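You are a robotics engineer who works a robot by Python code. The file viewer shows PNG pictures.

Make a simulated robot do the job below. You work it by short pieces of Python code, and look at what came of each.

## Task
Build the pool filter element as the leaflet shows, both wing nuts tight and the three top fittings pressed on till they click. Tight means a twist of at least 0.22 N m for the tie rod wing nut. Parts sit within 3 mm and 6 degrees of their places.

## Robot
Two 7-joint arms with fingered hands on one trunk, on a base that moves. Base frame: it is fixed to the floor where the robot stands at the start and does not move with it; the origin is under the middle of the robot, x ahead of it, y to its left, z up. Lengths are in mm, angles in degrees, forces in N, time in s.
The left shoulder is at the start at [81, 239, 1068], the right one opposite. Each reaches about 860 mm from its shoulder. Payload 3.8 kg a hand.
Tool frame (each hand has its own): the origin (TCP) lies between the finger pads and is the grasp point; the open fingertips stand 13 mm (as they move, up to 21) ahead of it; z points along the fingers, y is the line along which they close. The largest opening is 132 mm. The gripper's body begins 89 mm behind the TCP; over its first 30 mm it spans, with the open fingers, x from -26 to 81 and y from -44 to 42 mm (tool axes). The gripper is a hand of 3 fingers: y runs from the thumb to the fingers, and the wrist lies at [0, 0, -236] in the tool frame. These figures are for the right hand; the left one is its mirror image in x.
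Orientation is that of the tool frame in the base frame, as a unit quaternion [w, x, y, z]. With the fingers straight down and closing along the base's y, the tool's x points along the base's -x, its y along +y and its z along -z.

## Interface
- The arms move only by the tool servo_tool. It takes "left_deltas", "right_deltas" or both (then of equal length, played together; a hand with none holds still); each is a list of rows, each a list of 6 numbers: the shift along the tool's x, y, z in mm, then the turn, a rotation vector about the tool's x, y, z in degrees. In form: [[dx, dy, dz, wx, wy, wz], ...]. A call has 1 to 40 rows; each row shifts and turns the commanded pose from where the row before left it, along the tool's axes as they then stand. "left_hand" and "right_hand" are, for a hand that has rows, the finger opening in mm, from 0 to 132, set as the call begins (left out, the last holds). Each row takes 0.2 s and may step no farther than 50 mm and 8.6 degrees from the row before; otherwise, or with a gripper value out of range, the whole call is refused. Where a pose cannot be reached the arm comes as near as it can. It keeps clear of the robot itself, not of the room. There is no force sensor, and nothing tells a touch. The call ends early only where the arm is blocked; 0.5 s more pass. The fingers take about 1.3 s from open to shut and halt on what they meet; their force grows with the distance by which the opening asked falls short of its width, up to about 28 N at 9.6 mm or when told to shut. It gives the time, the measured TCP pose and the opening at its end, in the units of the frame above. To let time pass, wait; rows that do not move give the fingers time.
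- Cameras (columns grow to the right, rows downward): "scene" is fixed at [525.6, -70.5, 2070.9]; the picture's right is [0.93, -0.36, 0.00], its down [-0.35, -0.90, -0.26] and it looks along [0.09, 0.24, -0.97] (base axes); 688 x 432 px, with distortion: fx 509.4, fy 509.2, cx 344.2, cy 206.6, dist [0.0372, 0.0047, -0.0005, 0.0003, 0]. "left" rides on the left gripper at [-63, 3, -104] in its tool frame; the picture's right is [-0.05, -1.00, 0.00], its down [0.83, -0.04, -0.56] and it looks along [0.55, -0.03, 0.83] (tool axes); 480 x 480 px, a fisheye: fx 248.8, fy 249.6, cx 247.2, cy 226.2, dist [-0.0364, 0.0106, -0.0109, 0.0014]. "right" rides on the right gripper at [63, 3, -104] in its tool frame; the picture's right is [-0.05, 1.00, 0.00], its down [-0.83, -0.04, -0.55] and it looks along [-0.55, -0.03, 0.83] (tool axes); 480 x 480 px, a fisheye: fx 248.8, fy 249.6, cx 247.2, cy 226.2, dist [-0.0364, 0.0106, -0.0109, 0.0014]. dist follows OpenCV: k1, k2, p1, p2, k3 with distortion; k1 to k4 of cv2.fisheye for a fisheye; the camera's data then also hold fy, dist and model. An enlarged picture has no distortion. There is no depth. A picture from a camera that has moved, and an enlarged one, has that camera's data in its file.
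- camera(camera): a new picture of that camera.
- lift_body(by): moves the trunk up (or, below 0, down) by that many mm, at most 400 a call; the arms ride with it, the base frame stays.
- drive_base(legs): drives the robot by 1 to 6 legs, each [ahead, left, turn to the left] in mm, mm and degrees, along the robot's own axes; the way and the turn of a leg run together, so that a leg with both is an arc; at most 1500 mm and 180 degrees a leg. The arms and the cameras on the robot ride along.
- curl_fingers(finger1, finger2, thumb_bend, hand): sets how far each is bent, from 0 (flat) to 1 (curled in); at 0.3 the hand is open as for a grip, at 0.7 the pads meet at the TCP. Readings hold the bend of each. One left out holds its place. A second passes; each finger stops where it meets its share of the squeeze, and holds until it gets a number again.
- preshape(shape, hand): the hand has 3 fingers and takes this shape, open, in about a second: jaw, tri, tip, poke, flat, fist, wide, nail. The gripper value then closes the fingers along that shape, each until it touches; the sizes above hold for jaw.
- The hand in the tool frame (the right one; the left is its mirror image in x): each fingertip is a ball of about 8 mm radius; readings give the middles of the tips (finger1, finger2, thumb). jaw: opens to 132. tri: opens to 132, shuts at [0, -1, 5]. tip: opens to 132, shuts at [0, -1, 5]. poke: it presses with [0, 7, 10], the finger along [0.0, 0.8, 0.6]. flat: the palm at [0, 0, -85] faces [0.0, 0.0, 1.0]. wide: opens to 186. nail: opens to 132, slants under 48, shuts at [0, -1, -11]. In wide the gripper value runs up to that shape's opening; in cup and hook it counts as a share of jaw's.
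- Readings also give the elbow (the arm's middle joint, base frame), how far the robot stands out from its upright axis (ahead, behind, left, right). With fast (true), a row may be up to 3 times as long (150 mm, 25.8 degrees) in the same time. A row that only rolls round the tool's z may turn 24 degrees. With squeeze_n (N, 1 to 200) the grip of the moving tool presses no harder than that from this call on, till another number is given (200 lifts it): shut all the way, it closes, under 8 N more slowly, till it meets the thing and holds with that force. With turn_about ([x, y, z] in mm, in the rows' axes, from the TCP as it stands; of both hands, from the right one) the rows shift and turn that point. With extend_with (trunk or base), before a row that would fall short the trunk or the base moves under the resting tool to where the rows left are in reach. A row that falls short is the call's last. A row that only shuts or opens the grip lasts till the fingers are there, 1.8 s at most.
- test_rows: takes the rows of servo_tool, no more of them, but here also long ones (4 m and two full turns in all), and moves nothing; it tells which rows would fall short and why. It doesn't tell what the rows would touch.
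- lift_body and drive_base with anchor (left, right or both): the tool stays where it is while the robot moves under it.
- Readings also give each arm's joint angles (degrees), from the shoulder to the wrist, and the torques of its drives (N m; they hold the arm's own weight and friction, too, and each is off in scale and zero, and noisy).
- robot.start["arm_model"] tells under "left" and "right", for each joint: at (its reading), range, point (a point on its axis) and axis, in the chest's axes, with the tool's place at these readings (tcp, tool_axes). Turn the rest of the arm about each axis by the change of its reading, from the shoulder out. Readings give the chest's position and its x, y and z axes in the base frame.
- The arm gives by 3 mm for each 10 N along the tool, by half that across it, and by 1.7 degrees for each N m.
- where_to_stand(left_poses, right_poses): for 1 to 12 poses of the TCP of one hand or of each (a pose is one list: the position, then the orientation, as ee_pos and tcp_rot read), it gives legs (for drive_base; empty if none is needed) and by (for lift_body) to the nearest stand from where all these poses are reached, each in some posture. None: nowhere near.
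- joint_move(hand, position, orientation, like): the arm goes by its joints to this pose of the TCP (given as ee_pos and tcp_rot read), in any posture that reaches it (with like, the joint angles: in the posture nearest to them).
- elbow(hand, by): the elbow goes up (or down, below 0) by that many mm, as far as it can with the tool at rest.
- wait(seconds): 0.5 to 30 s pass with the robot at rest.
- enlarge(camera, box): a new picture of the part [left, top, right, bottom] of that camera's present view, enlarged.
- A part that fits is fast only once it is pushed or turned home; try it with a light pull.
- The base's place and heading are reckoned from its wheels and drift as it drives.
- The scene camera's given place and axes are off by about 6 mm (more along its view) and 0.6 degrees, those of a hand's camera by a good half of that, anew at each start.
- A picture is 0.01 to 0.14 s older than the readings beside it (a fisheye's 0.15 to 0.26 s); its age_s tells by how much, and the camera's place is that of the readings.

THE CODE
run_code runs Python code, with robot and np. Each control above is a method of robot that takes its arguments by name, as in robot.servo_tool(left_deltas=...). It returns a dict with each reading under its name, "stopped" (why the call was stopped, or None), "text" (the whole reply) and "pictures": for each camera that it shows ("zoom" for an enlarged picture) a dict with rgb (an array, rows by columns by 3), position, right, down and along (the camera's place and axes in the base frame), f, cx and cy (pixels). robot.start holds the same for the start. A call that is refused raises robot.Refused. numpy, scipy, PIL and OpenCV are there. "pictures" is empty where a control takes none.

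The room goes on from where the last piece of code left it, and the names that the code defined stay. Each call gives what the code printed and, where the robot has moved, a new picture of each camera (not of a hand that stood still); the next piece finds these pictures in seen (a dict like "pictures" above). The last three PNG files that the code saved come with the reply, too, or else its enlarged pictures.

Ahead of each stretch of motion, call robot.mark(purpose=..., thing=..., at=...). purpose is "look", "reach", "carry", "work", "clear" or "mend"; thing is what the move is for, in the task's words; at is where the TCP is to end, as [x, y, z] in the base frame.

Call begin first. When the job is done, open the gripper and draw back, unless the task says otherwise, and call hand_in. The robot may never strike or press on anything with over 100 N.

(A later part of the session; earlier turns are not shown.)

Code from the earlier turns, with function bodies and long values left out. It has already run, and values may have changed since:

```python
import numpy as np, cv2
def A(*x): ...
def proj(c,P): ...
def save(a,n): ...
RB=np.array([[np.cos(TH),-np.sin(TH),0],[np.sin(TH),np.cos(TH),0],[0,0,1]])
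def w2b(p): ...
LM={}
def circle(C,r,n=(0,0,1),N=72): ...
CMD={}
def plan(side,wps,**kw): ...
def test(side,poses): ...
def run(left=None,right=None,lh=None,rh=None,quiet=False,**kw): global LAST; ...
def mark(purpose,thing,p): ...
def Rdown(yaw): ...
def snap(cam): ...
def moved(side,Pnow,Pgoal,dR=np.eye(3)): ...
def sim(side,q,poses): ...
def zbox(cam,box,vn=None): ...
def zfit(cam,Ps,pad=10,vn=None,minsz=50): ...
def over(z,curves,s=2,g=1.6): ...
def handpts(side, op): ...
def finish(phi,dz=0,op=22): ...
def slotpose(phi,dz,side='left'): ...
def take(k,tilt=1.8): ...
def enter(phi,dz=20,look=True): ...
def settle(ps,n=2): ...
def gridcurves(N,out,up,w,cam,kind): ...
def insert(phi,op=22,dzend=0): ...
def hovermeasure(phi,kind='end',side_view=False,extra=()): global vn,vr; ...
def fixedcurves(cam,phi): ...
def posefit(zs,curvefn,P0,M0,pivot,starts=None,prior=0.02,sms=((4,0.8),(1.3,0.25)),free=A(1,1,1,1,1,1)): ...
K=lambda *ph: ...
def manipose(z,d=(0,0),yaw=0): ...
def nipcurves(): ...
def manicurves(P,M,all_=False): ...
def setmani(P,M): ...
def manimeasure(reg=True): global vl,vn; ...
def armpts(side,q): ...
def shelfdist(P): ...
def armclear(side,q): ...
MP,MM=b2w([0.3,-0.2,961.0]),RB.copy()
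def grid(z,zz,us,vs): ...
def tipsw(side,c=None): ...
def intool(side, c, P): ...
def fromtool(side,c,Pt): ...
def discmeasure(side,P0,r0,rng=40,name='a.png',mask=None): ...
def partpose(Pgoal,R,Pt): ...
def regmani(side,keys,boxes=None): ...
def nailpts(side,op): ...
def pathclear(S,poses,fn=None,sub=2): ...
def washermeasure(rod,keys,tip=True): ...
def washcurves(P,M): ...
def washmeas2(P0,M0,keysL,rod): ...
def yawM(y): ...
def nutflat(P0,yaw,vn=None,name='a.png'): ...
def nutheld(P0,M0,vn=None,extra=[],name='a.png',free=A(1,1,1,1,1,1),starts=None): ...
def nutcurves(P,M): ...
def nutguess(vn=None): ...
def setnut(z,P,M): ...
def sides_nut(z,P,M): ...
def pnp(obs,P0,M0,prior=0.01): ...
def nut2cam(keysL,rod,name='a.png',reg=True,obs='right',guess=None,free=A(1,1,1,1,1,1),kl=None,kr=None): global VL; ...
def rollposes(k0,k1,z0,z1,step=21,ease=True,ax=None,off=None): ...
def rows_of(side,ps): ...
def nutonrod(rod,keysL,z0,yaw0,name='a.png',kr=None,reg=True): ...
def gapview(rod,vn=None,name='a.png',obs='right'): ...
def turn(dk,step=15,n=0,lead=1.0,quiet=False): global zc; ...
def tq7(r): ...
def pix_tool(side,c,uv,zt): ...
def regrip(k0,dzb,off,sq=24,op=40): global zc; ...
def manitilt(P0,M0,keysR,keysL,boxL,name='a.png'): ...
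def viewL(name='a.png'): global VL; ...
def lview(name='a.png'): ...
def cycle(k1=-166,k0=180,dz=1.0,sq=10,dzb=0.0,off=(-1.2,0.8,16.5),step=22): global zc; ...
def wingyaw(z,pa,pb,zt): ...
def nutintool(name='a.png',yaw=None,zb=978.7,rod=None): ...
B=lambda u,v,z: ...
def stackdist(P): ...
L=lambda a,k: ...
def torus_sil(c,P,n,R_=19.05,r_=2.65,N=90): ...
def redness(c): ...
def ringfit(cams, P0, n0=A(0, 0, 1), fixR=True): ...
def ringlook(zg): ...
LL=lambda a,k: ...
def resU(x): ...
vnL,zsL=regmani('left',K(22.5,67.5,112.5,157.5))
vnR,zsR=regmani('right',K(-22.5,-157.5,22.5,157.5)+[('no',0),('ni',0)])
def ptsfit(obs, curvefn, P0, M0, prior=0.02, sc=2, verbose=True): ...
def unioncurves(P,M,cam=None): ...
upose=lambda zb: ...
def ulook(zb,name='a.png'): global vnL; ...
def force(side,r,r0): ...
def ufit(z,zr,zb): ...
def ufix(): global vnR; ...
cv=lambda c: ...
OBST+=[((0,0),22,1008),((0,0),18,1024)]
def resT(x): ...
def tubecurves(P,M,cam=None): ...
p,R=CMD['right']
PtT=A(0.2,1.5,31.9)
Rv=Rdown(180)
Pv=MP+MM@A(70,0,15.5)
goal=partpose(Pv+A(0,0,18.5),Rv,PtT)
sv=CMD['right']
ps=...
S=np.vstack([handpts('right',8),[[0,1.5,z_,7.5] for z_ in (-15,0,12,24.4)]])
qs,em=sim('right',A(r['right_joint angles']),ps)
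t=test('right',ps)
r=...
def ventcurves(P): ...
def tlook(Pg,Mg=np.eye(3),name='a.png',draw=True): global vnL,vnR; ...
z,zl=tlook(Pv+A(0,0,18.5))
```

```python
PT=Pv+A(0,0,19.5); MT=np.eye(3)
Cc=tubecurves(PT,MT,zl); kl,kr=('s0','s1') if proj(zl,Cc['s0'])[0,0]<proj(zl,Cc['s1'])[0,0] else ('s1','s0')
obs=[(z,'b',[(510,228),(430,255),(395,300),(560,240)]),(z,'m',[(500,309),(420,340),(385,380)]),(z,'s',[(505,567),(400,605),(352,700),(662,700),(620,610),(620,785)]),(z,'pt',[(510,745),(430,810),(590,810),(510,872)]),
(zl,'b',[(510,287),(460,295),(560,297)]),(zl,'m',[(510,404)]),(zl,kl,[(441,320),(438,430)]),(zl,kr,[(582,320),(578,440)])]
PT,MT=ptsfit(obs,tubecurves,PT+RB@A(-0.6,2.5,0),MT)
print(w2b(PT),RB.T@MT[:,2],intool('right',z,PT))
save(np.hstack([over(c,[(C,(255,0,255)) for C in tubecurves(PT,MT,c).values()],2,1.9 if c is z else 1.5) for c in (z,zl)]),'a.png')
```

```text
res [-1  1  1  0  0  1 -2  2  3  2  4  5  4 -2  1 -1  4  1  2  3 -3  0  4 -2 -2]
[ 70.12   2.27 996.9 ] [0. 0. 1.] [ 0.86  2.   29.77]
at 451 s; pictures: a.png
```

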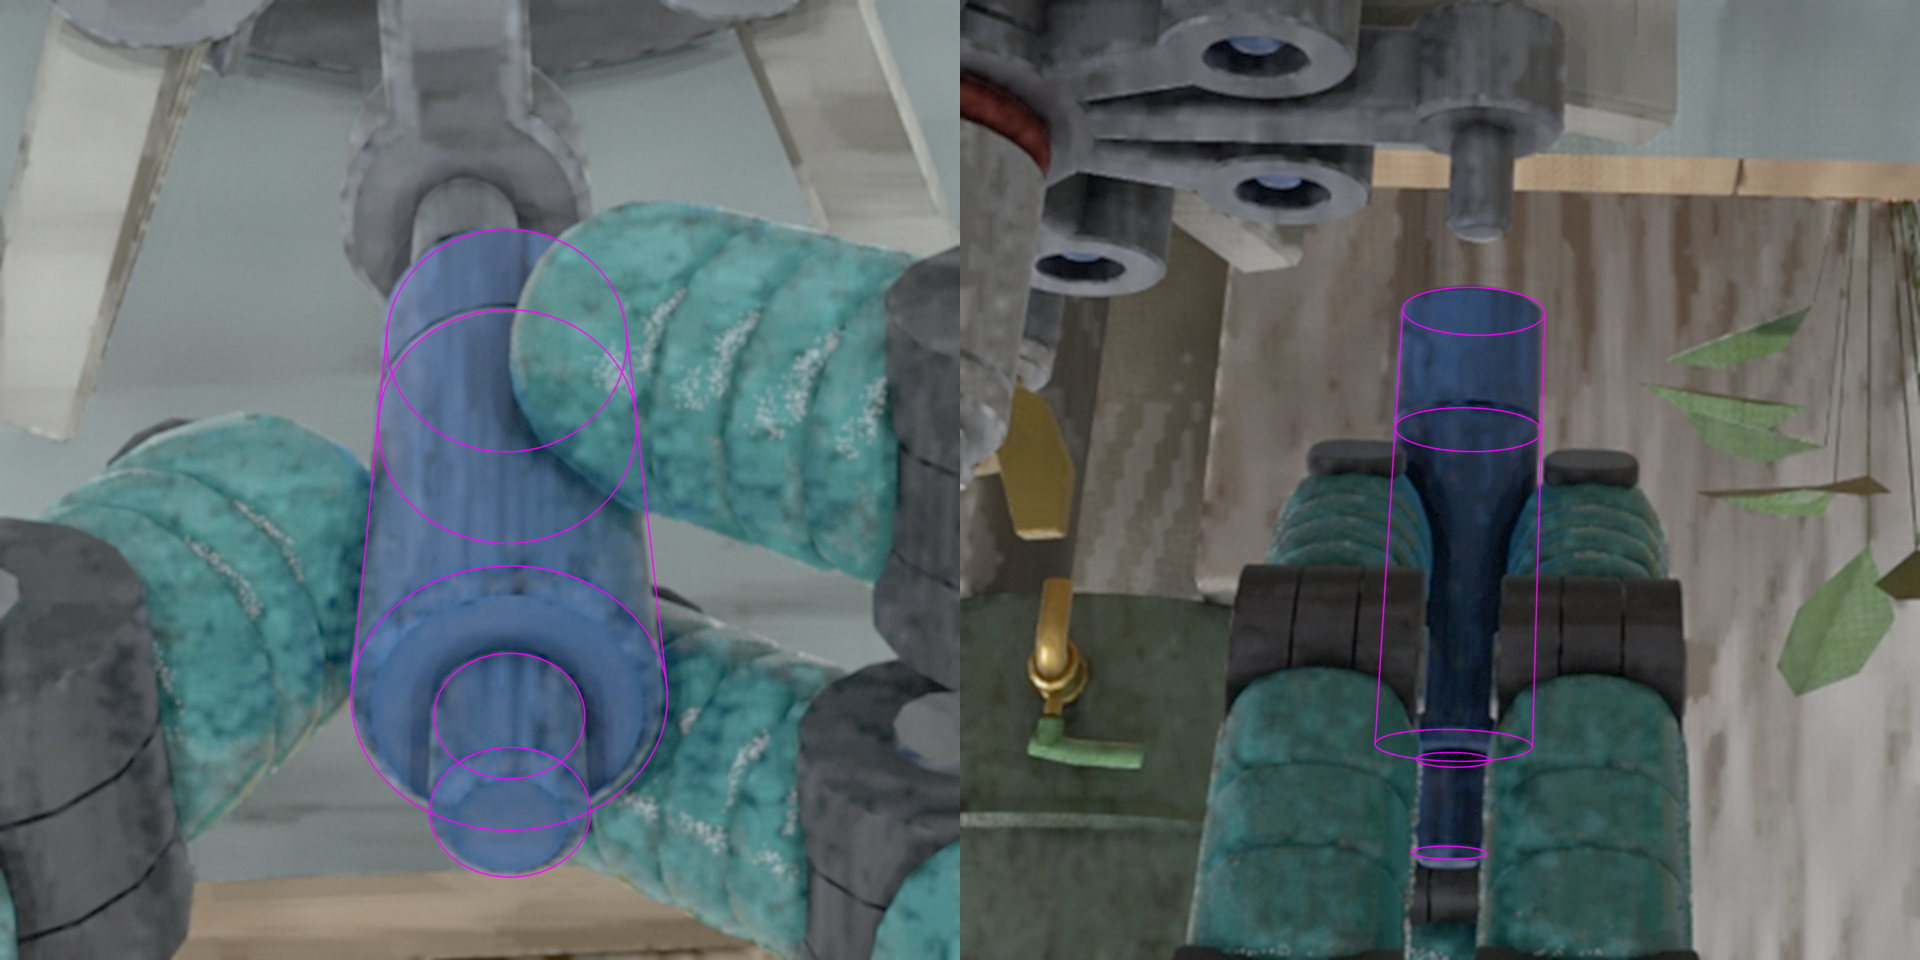

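```python
Pv=B(70.55,-0.5,976.2)
pT,RT=moved('right',PT,A(Pv[0],Pv[1],996.9))
tpose=lambda zb:(pT+A(0,0,zb-996.9),RT)
ps=[tpose(z_) for z_ in (994,991.5,990)]
mark('carry','bleed tube',ps[-1][0])
r=run(right=settle(ps,2))
z,zl=tlook(A(Pv[0],Pv[1],990))
```

```text
t 452.0 rows 5
right at [  71.75   -2.27 1020.7 ] err [0.82 2.2  0.7 ] rot [-0.02 -0.11 -0.03] grip 6.3
   q [131.0, 46.0, -71.6, 91.2, 109.1, -99.7, -13.2] tq [12.56, 2.31, 7.82, -1.76, 0.02, -0.12, -0.2] tips [[11.7, 12.4, 3.8], [-12.7, 8.4, 4.8], [-0.4, -11.2, 4.7]]
vn [-0.07  0.16  0.99 -0.04  0.01 -0.02] shift [ 0.68 -0.1  -0.73] -16.126448277919803 -13.172405367431145
vn [-1.12  0.09 -0.1  -0.01  0.02  0.03] shift [-1.12 -0.02  0.14] -51.828021098880996 -36.2112423762595
at 452 s; pictures: scene, right, a.png
```

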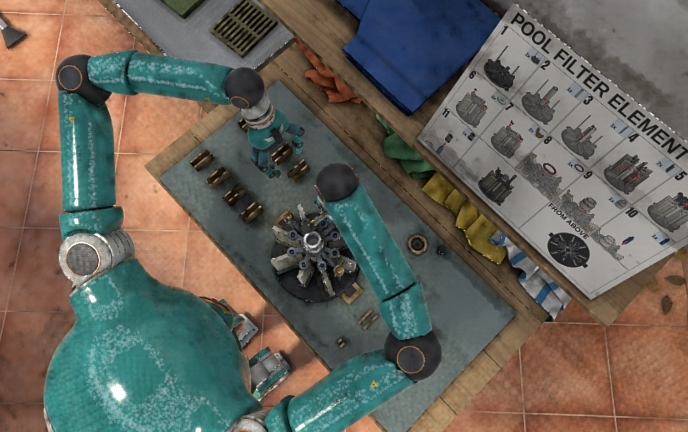

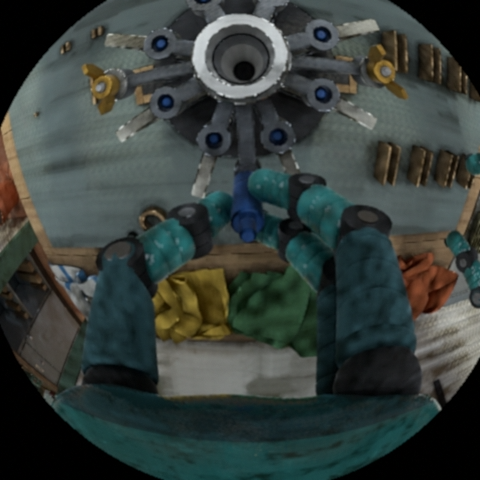

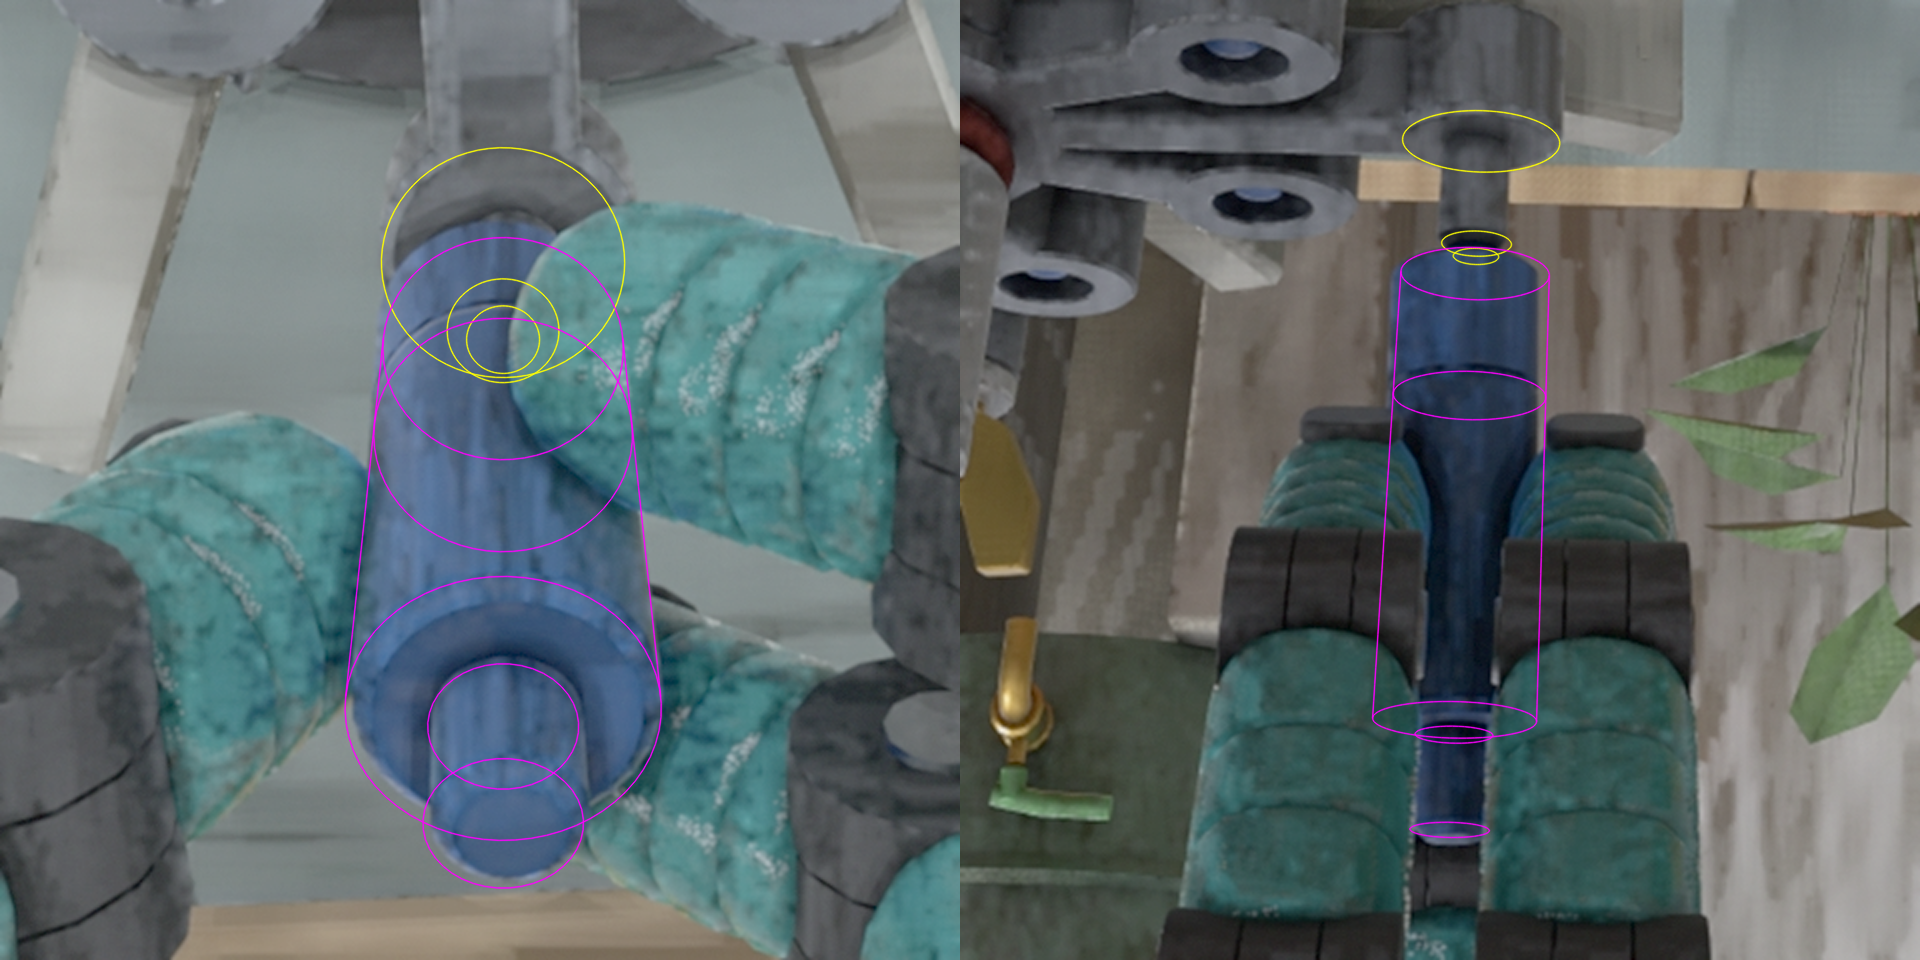

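```python
pT=pT+RB@A(0.75,0,0)
ps=[tpose(z_) for z_ in (989,987,984.5,982,979.5,977.5)]
mark('work','bleed tube',ps[-1][0])
r0=r
r=run(right=settle(ps,2)); print(force('right',r,r0))
z,zl=tlook(A(Pv[0],Pv[1],977.5))
```

```text
t 453.7 rows 8
right at [  71.17   -3.43 1008.6 ] err [-0.51  1.04  1.1 ] rot [-0.02 -0.11 -0.03] grip 5.1
   q [129.8, 46.0, -71.9, 92.2, 108.2, -98.7, -12.8] tq [11.86, 2.49, 8.01, -1.61, -0.06, -0.09, -0.19] tips [[12.1, 10.2, 3.6], [-11.9, 5.9, 4.4], [-0.2, -9.6, 3.0]]
[ 0.1  -0.23 -0.72]
vn [ 1.02  0.72 -0.06  0.    0.05  0.03] shift [0.62 0.99 0.45] -15.319244575792583 -10.218526252491232
vn [-0.9   0.18 -0.05  0.05 -0.01  0.02] shift [-0.9  -0.11  0.18] -51.73784732206849 -36.93294646223003
at 454 s; pictures: scene, right, a.png
```

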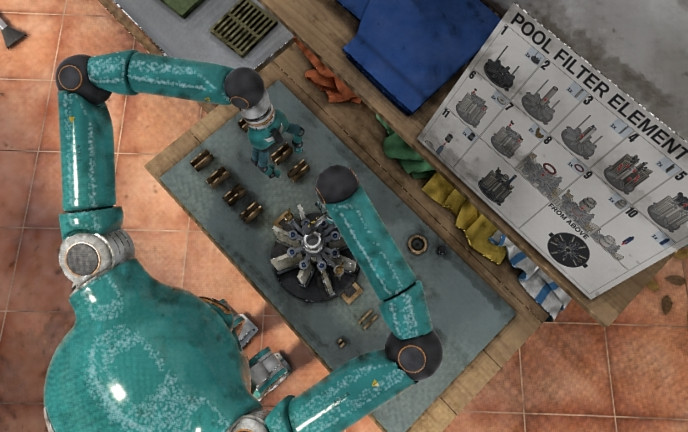

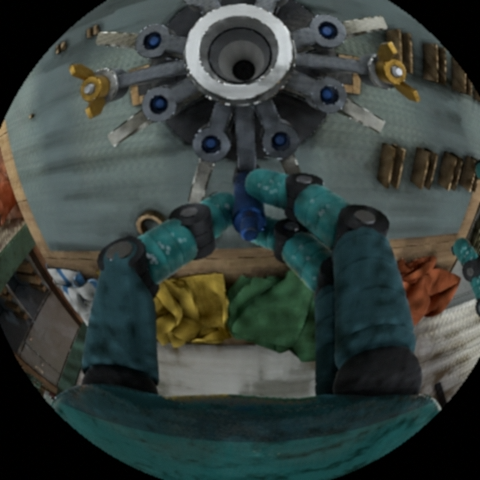

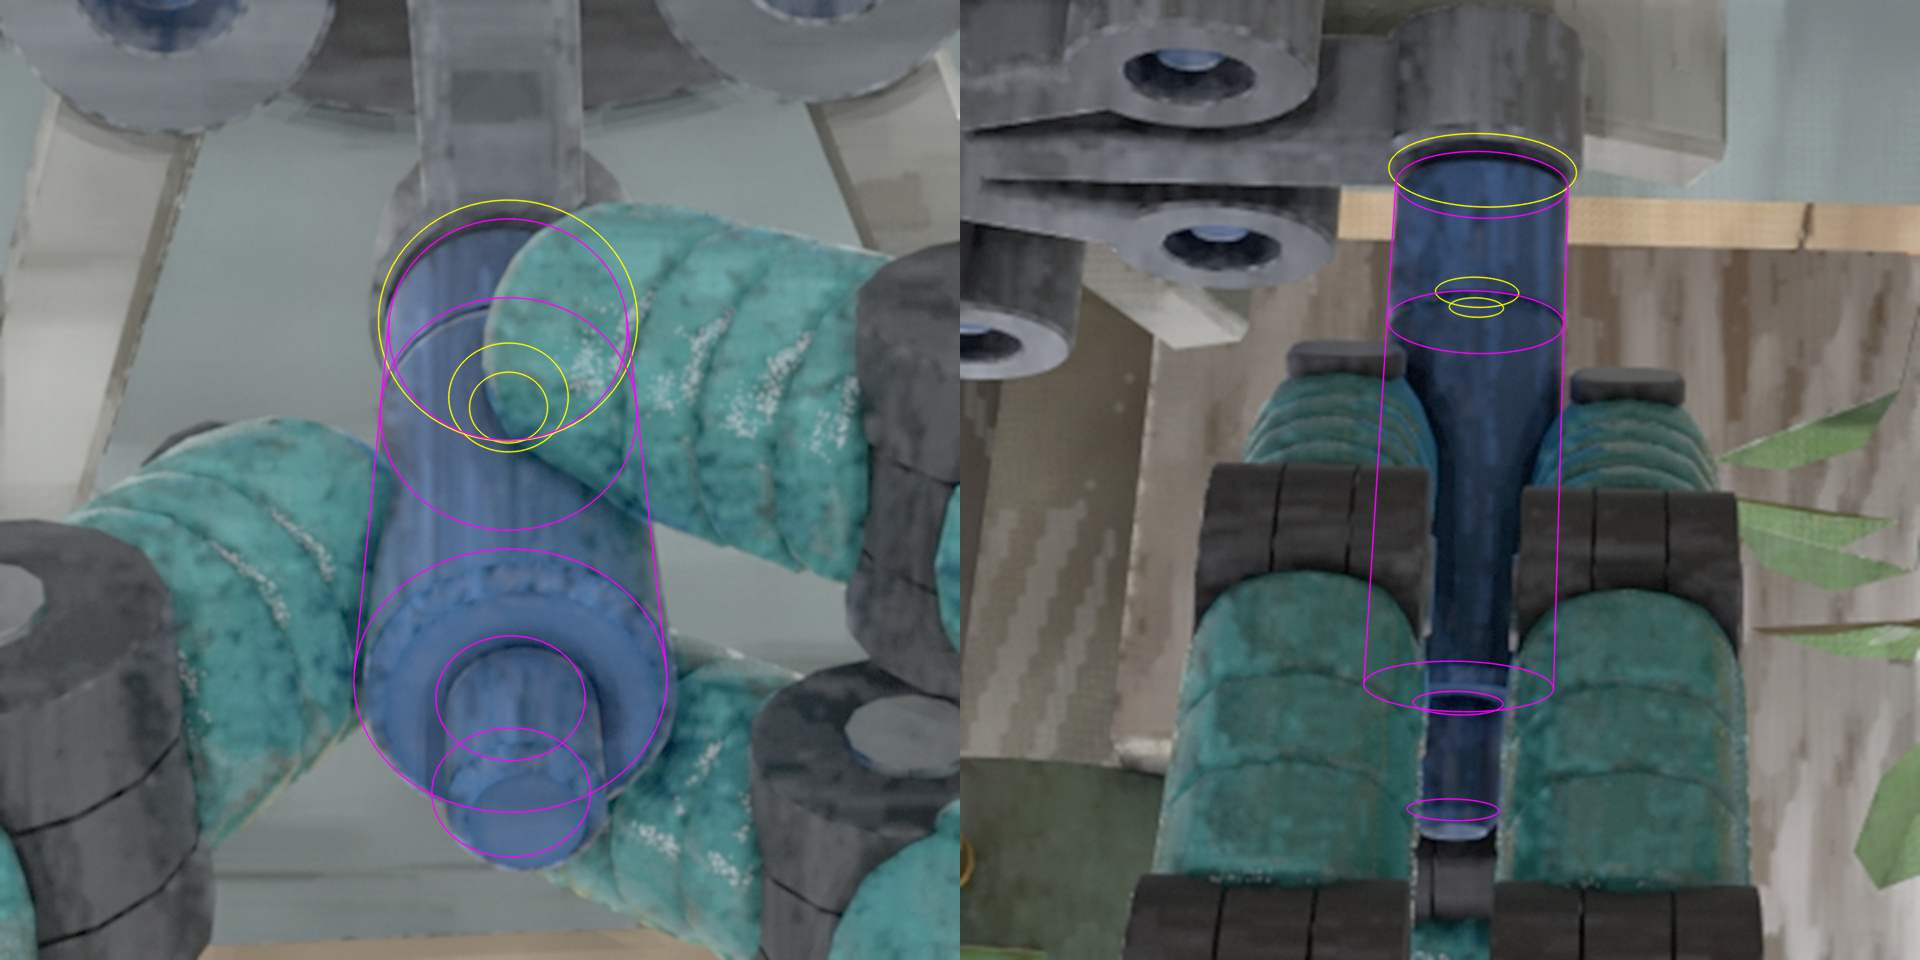

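```python
ps=[tpose(z_) for z_ in (975.5,973.5,971.8)]
mark('work','bleed tube',ps[-1][0])
r=run(right=settle(ps,1)); print(force('right',r,r0))
z,zl=tlook(A(Pv[0],Pv[1],976.2))
```

```text
t 454.9 rows 4
right at [  70.54   -3.39 1005.2 ] err [-1.14  1.08  3.4 ] rot [ 0.07 -0.25 -0.03] grip 3.6
   q [129.3, 46.1, -71.9, 92.7, 107.9, -98.4, -12.6] tq [10.78, 1.57, 5.82, -1.22, 0.02, 0.09, -0.28] tips [[12.1, 10.2, 3.6], [-12.2, 4.9, 4.2], [-0.3, -8.7, 2.8]]
[ 0.08  0.14 -5.1 ]
vn [ 0.57  1.52  1.11 -0.06 -0.02  0.05] shift [ 1.91  0.47 -0.07] -14.704216960409632 -9.928039817097645
vn [-1.11  0.1  -0.24 -0.01  0.    0.01] shift [-1.12  0.08  0.24] -50.339538159313 -34.490047275844326
at 455 s; pictures: scene, right, a.png
```

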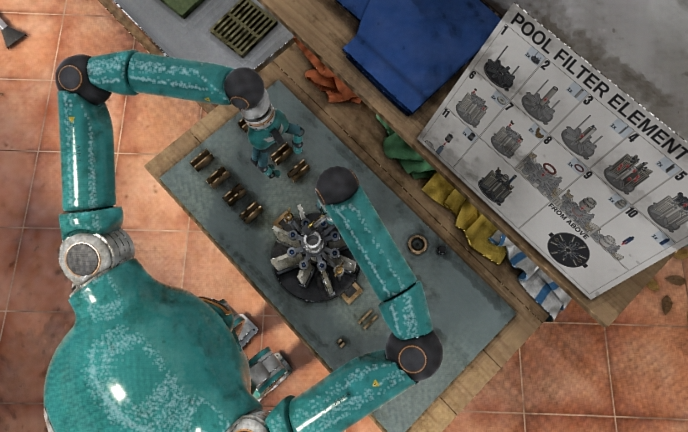

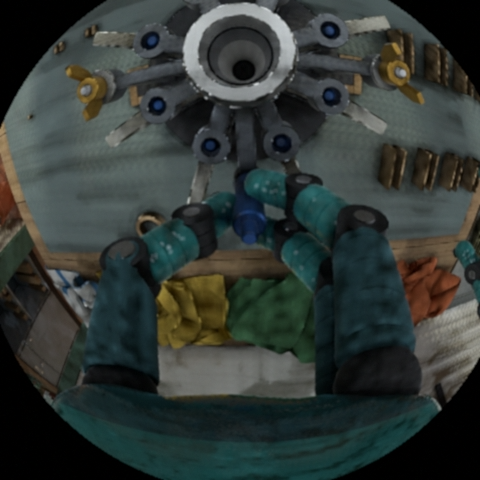

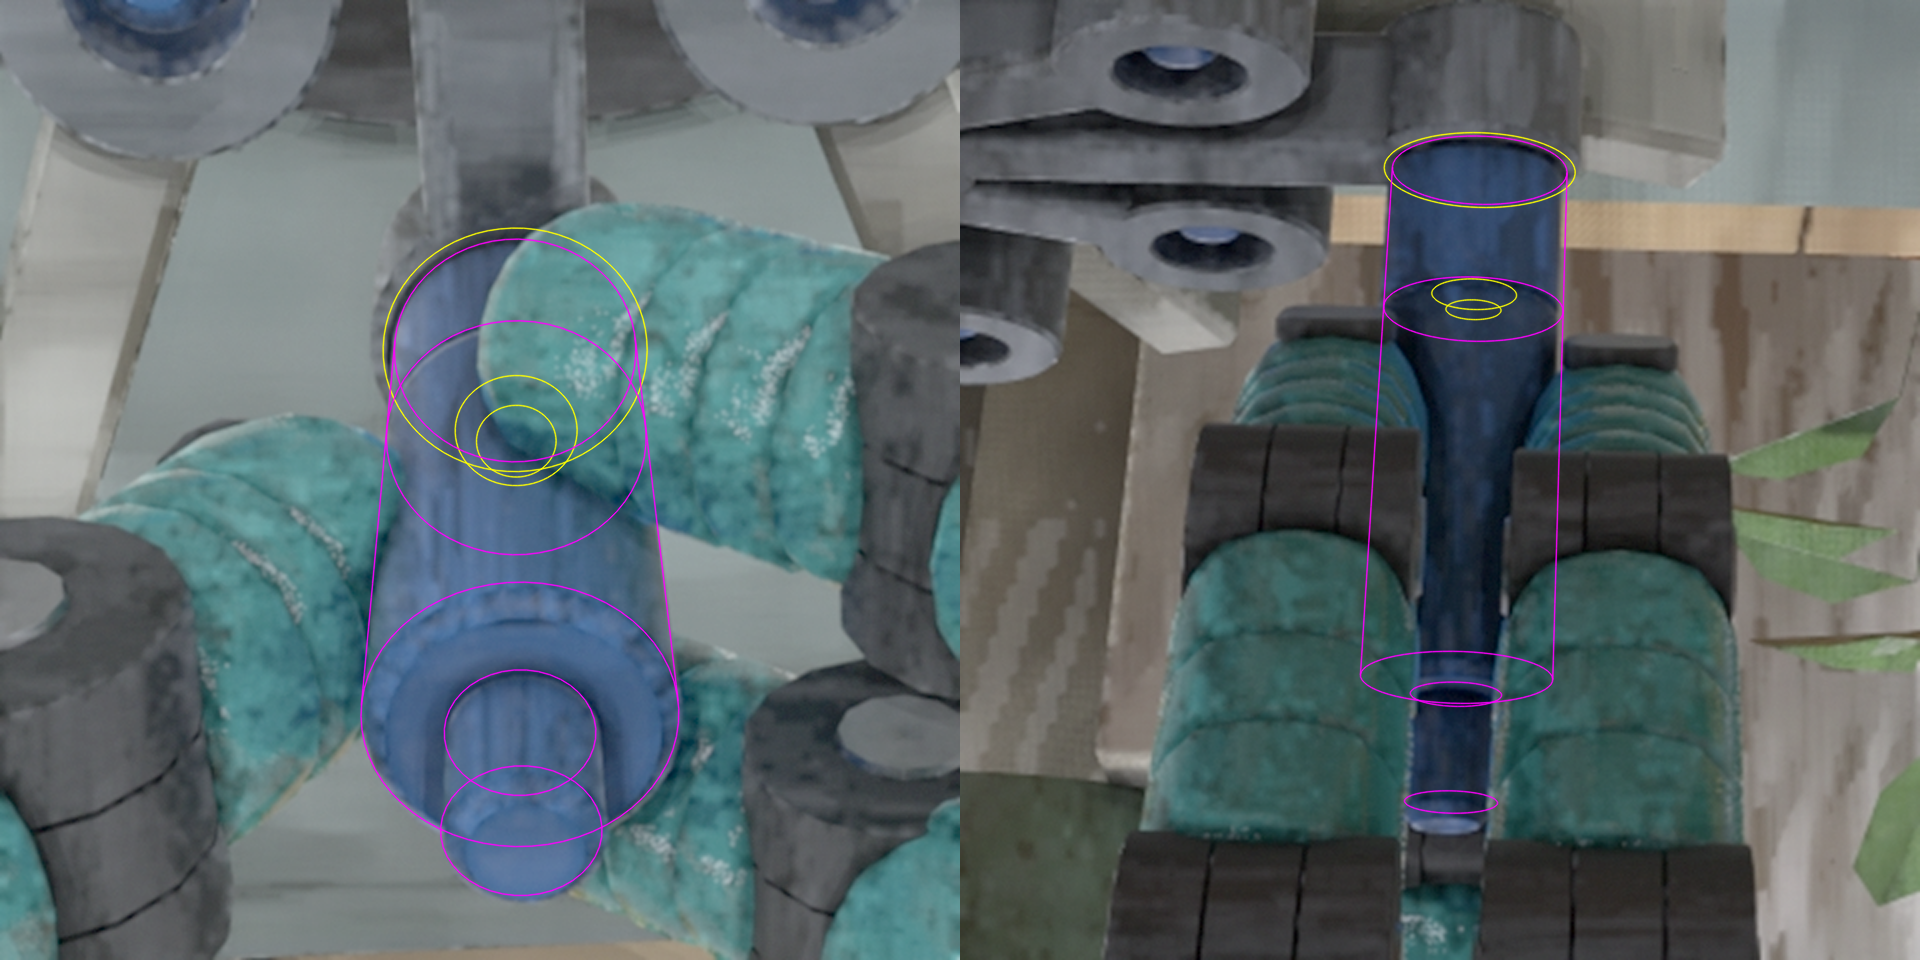

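```python
ps=[tpose(z_) for z_ in (970.5,969.8)]
mark('work','bleed tube',ps[-1][0])
r=run(right=settle(ps,1)); print(force('right',r,r0))
snap('left'); za=zbox('left',[190,275,240,325]); 
zn=r['right_ee_pos'][2]-0.9-pT[2]+996.9; print('neutral',zn)
ps=[tpose(zn+d) for d in (-1.5,1.0,2.4)]
mark('work','bleed tube',ps[-1][0])
r=run(right=settle(ps,2)); print(force('right',r,r0))
snap('left'); zb_=zbox('left',[190,275,240,325])
save(np.hstack([over(za,[],2,1.6),over(zb_,[],2,1.6)]),'b.png')
z,zl=tlook(A(Pv[0],Pv[1],976.5))
```

```text
t 455.6 rows 3
right at [  70.59   -3.52 1003.3 ] err [-1.09  0.95  3.5 ] rot [ 0.07 -0.25 -0.03] grip 3.6
   q [129.2, 46.1, -71.9, 92.9, 107.7, -98.2, -12.5] tq [9.73, 1.39, 5.64, -1.32, 0.08, 0.07, -0.22] tips [[12.1, 10.2, 3.6], [-12.2, 4.9, 4.2], [-0.3, -8.7, 2.8]]
[ 0.44  0.31 -6.9 ]
neutral 972.398976408884
t 456.9 rows 5
right at [  71.5    -3.14 1004.  ] err [-0.18  1.33 -0.8 ] rot [-0.11  0.02 -0.03] grip 2.7
   q [129.3, 45.9, -71.9, 92.5, 107.8, -98.6, -12.6] tq [12.63, 2.55, 8.34, -2.3, -0.43, 0.32, -0.23] tips [[12.1, 10.2, 3.6], [-12.1, 5.2, 4.7], [-0.5, -9.2, 3.7]]
[2.3 1.2 0.3]
vn [1.06 0.57 0.39 0.01 0.04 0.06] shift [ 0.75  1.03 -0.01] -15.957042679195292 -9.620424017426934
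vn [-1.07 -0.06  0.05 -0.03  0.    0.01] shift [-1.07 -0.04 -0.07] -51.1745137975623 -36.56864897554452
at 457 s; pictures: scene, b.png, a.png
```

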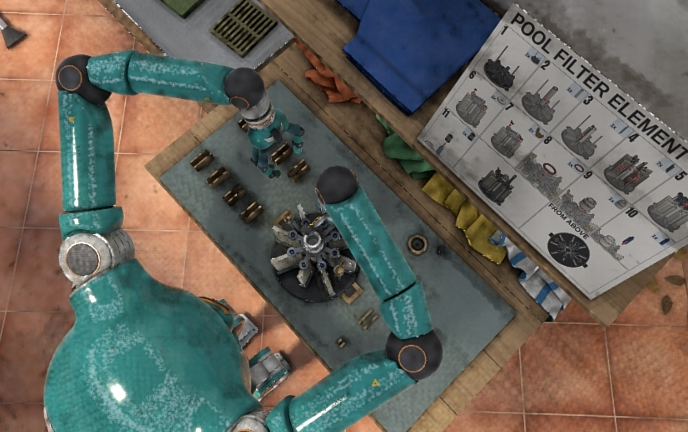

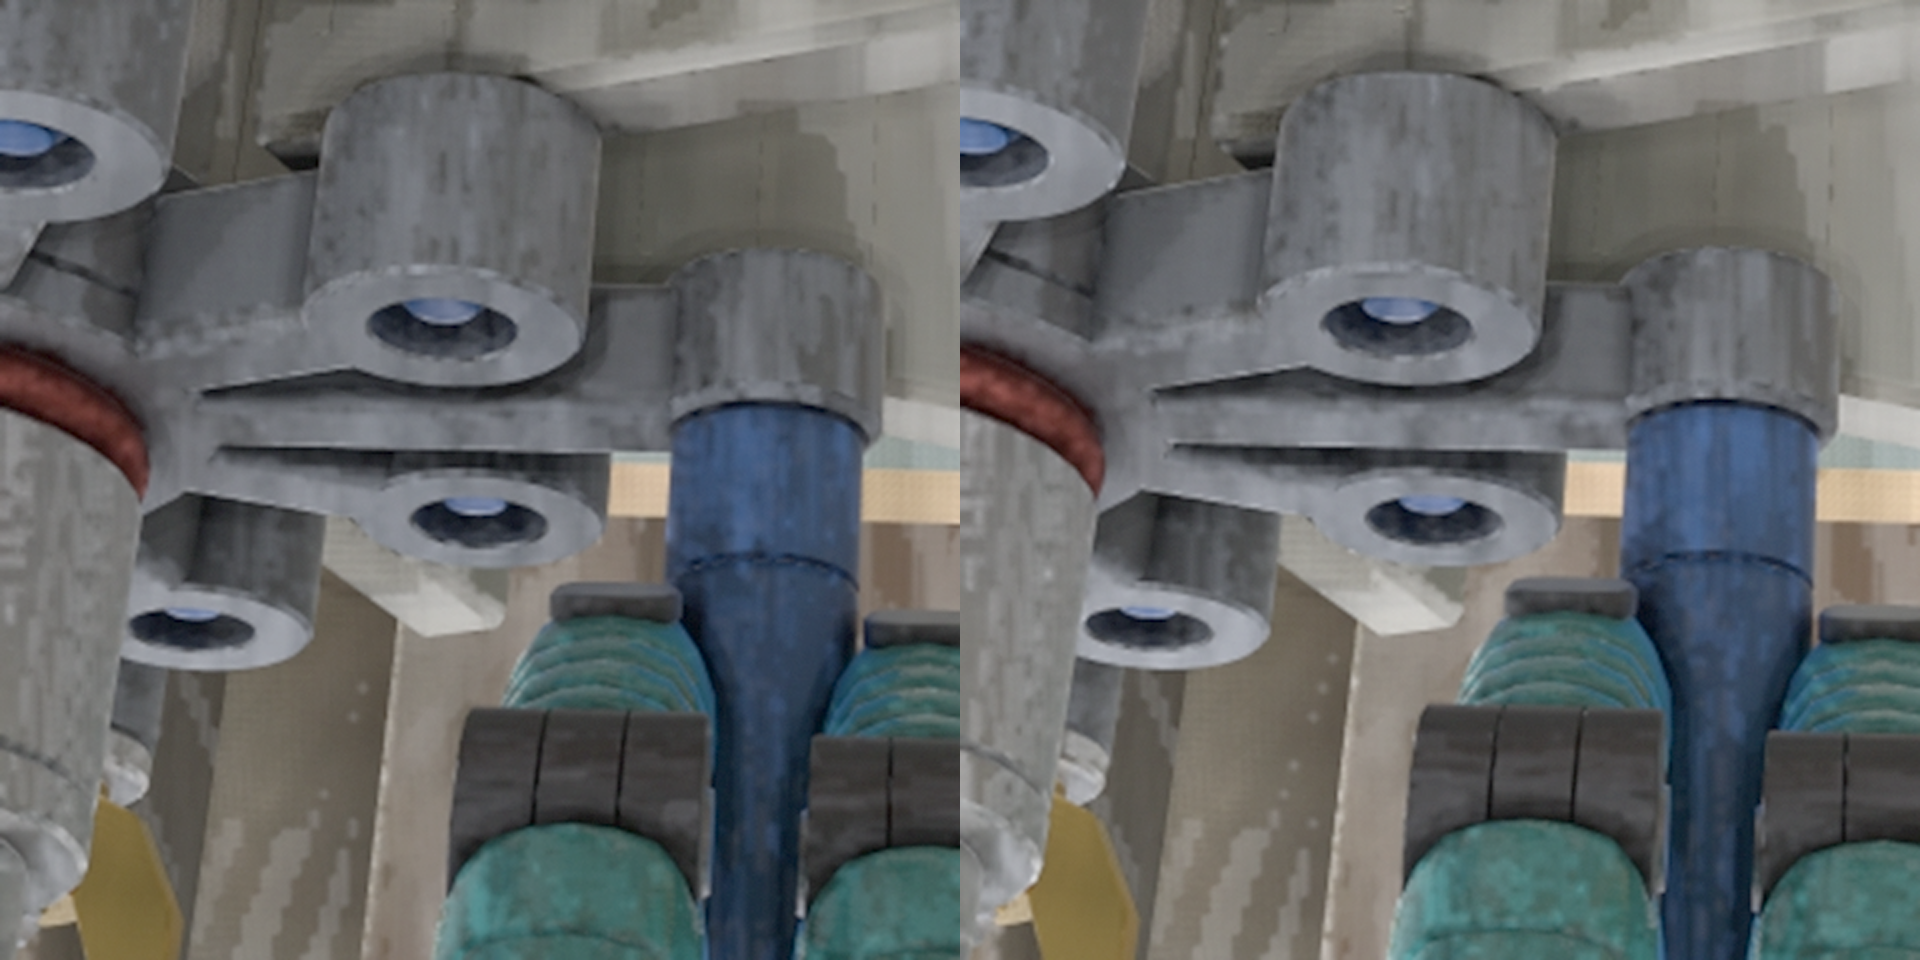

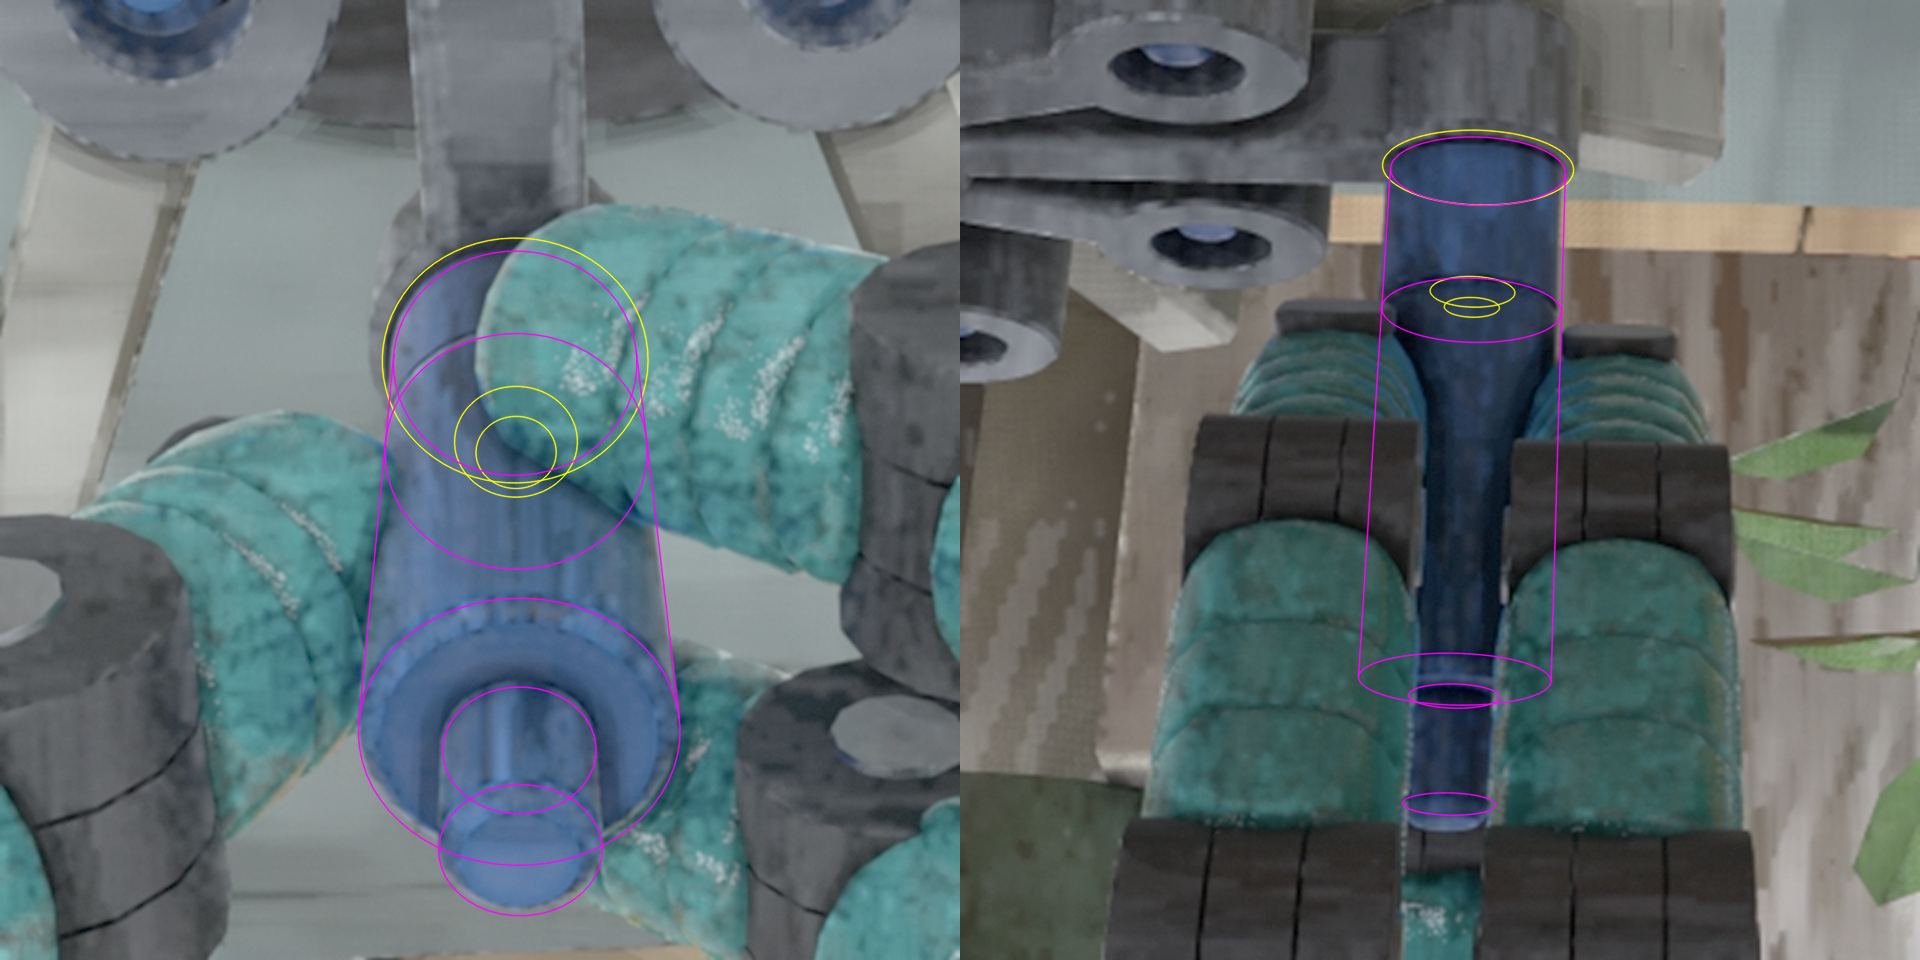

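```python
ps=[tpose(zn+d) for d in (3.7,4.9)]
mark('work','bleed tube',ps[-1][0])
r=run(right=settle(ps,2)); print(force('right',r,r0))
snap('left'); zc_=zbox('left',[190,275,240,325])
save(np.hstack([over(zb_,[],2,1.6),over(zc_,[],2,1.6)]),'b.png')
```

```text
t 457.8 rows 4
right at [  71.61   -3.4  1004.5 ] err [-0.07  1.07 -2.8 ] rot [-0.11  0.02 -0.03] grip 2.9
   q [129.4, 45.9, -71.9, 92.4, 107.9, -98.7, -12.7] tq [13.41, 2.39, 9.68, -2.2, -0.52, 0.27, -0.19] tips [[11.8, 10.2, 5.4], [-12.1, 6.7, 4.7], [-0.5, -9.2, 3.7]]
[1.62 2.05 2.62]
at 458 s; pictures: scene, b.png
```

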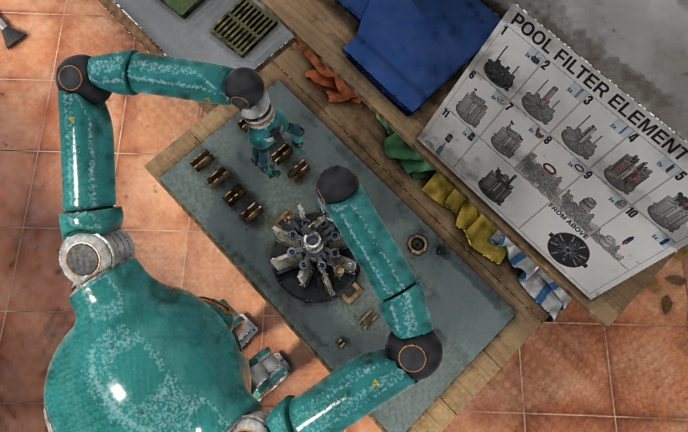

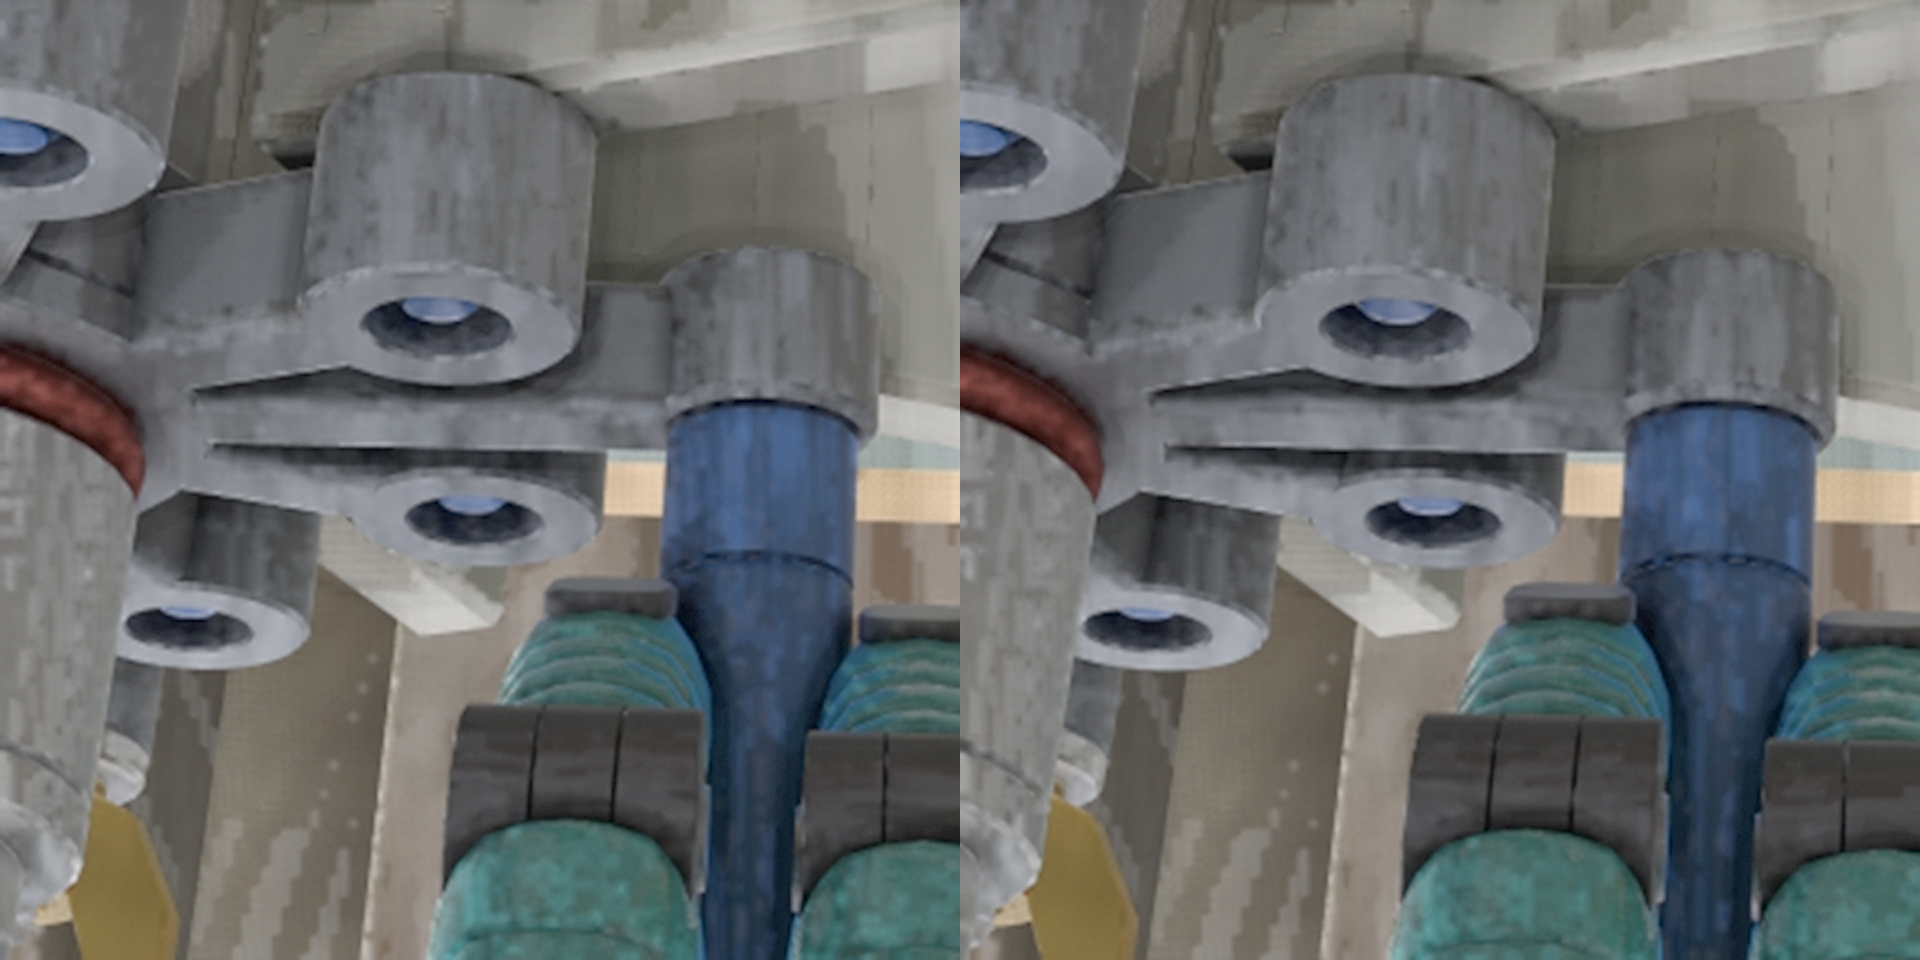

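```python
OBST+=[((70.5,-0.5),7.5,1019),((70.5,-0.5),3.6,1028),((199.5,-149.5),25,832)]
Pc=LM['cap']; qR=A(r['right_joint angles'])
p,R=CMD['right']
for k in (-80,):
  for lean in (0,3,5):
    ps=[(p,R),(p+A(0,0,8),R)]
    sv=CMD['right']; CMD['right']=ps[-1]
    ps+=plan('right',[(p+A(0,0,50),R),(B(120,-110,1030),L(8,-135)),(B(200,-190,915),L(14,k-8)),(B(224,-201,862),L(12,k)),(A(Pc[0],Pc[1],840),L(lean+3,k)),(A(Pc[0],Pc[1],828.5),L(lean,k))],vmax=36); CMD['right']=sv
    qs,em=sim('right',qR,ps); print(k,lean,len(ps),round(em,2),qs[-1].round(),[int(armclear('right',q)[2]) for q in qs],pathclear(handpts('right',36),ps))
print(w2b(armpts('right',qs[-1])).round())
```

```text
-80 0 19 0.02 [ 106.   53.  -74.   66.   91.  -87. -154.] [124, 124, 124, 119, 113, 107, 101, 95, 89, 81, 73, 66, 60, 54, 47, 37, 22, 18, 24] [(10, 108), (10, 108), (12, 108), (13, 105), (9, 101), (22, 99), (36, 97), (49, 95), (57, 93), (59, 88), (60, 79), (67, 75), (77, 76), (87, 82), (63, 91), (35, 107), (15, 123), (12, 130), (11, 138)]
-80 3 19 0.01 [ 105.   56.  -74.   71.   89.  -85. -151.] [124, 124, 124, 120, 113, 107, 102, 96, 90, 82, 75, 68, 61, 55, 49, 39, 29, 24, 27] [(10, 108), (10, 108), (11, 108), (13, 105), (9, 102), (21, 99), (35, 97), (48, 95), (57, 93), (58, 89), (60, 80), (65, 75), (75, 75), (90, 80), (69, 89), (41, 103), (18, 121), (12, 132), (11, 140)]
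-80 5 19 0.01 [ 105.   57.  -73.   74.   88.  -83. -149.] [124, 124, 124, 120, 113, 108, 102, 96, 90, 83, 75, 68, 61, 55, 49, 40, 31, 28, 31] [(10, 108), (10, 108), (11, 108), (13, 105), (9, 102), (21, 99), (35, 97), (48, 95), (57, 94), (58, 90), (60, 80), (65, 75), (75, 75), (89, 80), (70, 88), (43, 102), (19, 120), (12, 134), (11, 141)]
[[-349. -157. 1065.]
 [-320. -218. 1078.]
 [-239. -271. 1078.]
 [ -34. -371. 1077.]
 [  57. -332. 1073.]
 [ 211. -201. 1062.]
 [ 216. -201. 1007.]]
at 458 s; pictures: none, as the robot has not moved
```

```python
k=-85
ps=[(p,R),(p+A(0,0,8),R)]
sv=CMD['right']; CMD['right']=ps[-1]
ps+=plan('right',[(p+A(0,0,58),R),(B(120,-110,1030),L(8,-135)),(B(200,-190,915),L(14,k-8)),(B(225,-201,862),L(11,k))],vmax=36); CMD['right']=sv
qs,em=sim('right',qR,ps); print(len(ps),round(em,2),[int(armclear('right',q)[2]) for q in qs],pathclear(handpts('right',40),ps))
mark('reach','strainer cap',ps[-1][0])
r=run(right=settle(ps,3),rh=40,squeeze_n=26)
snap('right'); z=zfit('right',[circle(A(Pc[0],Pc[1],810),14),circle(Pc,14)],pad=3); z3=zbox('right',[120,110,380,370])
save(np.hstack([over(z,[circle(Pc,10),circle(A(Pc[0],Pc[1],810.6),9)],2,1.8),over(z3,[],2,1.5)]),'a.png')
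vnL,_=regmani('left',K(22.5,-22.5,67.5)); zl=zfit('left',[circle(Pv+A(0,0,-6),15),circle(Pv+A(0,0,54),15)],pad=2,vn=vnL)
save(over(zl,[(C,(255,0,255)) for C in tubecurves(A(Pv[0],Pv[1],976.5),np.eye(3),zl).values()],2,1.5),'b.png')
```

```text
17 0.01 [124, 124, 124, 120, 114, 108, 102, 96, 89, 81, 72, 64, 57, 50, 39, 30, 28] [(11, 108), (11, 108), (13, 108), (21, 106), (14, 102), (21, 99), (35, 97), (48, 95), (56, 93), (57, 88), (60, 78), (69, 75), (83, 77), (74, 83), (45, 96), (26, 109), (18, 117)]
t 463.0 rows 20
right at [ 224.36 -198.8   862.3 ] err [-0.64  2.2   0.3 ] rot [ 0.08  0.07 -0.04] grip 39.8
   q [107.5, 62.5, -73.2, 84.3, 85.8, -81.4, -138.1] tq [12.7, 3.94, 8.19, -0.68, -0.15, 0.05, -0.19] tips [[11.9, 28.4, 5.7], [-12.3, 28.3, 6.3], [0.6, -28.9, 4.0]]
vn [-1.23  0.14 -0.03 -0.02 -0.    0.02] shift [-1.23 -0.11  0.14] -60.610877727750584 -37.108005720997525
at 463 s; pictures: scene, right, a.png, b.png
```

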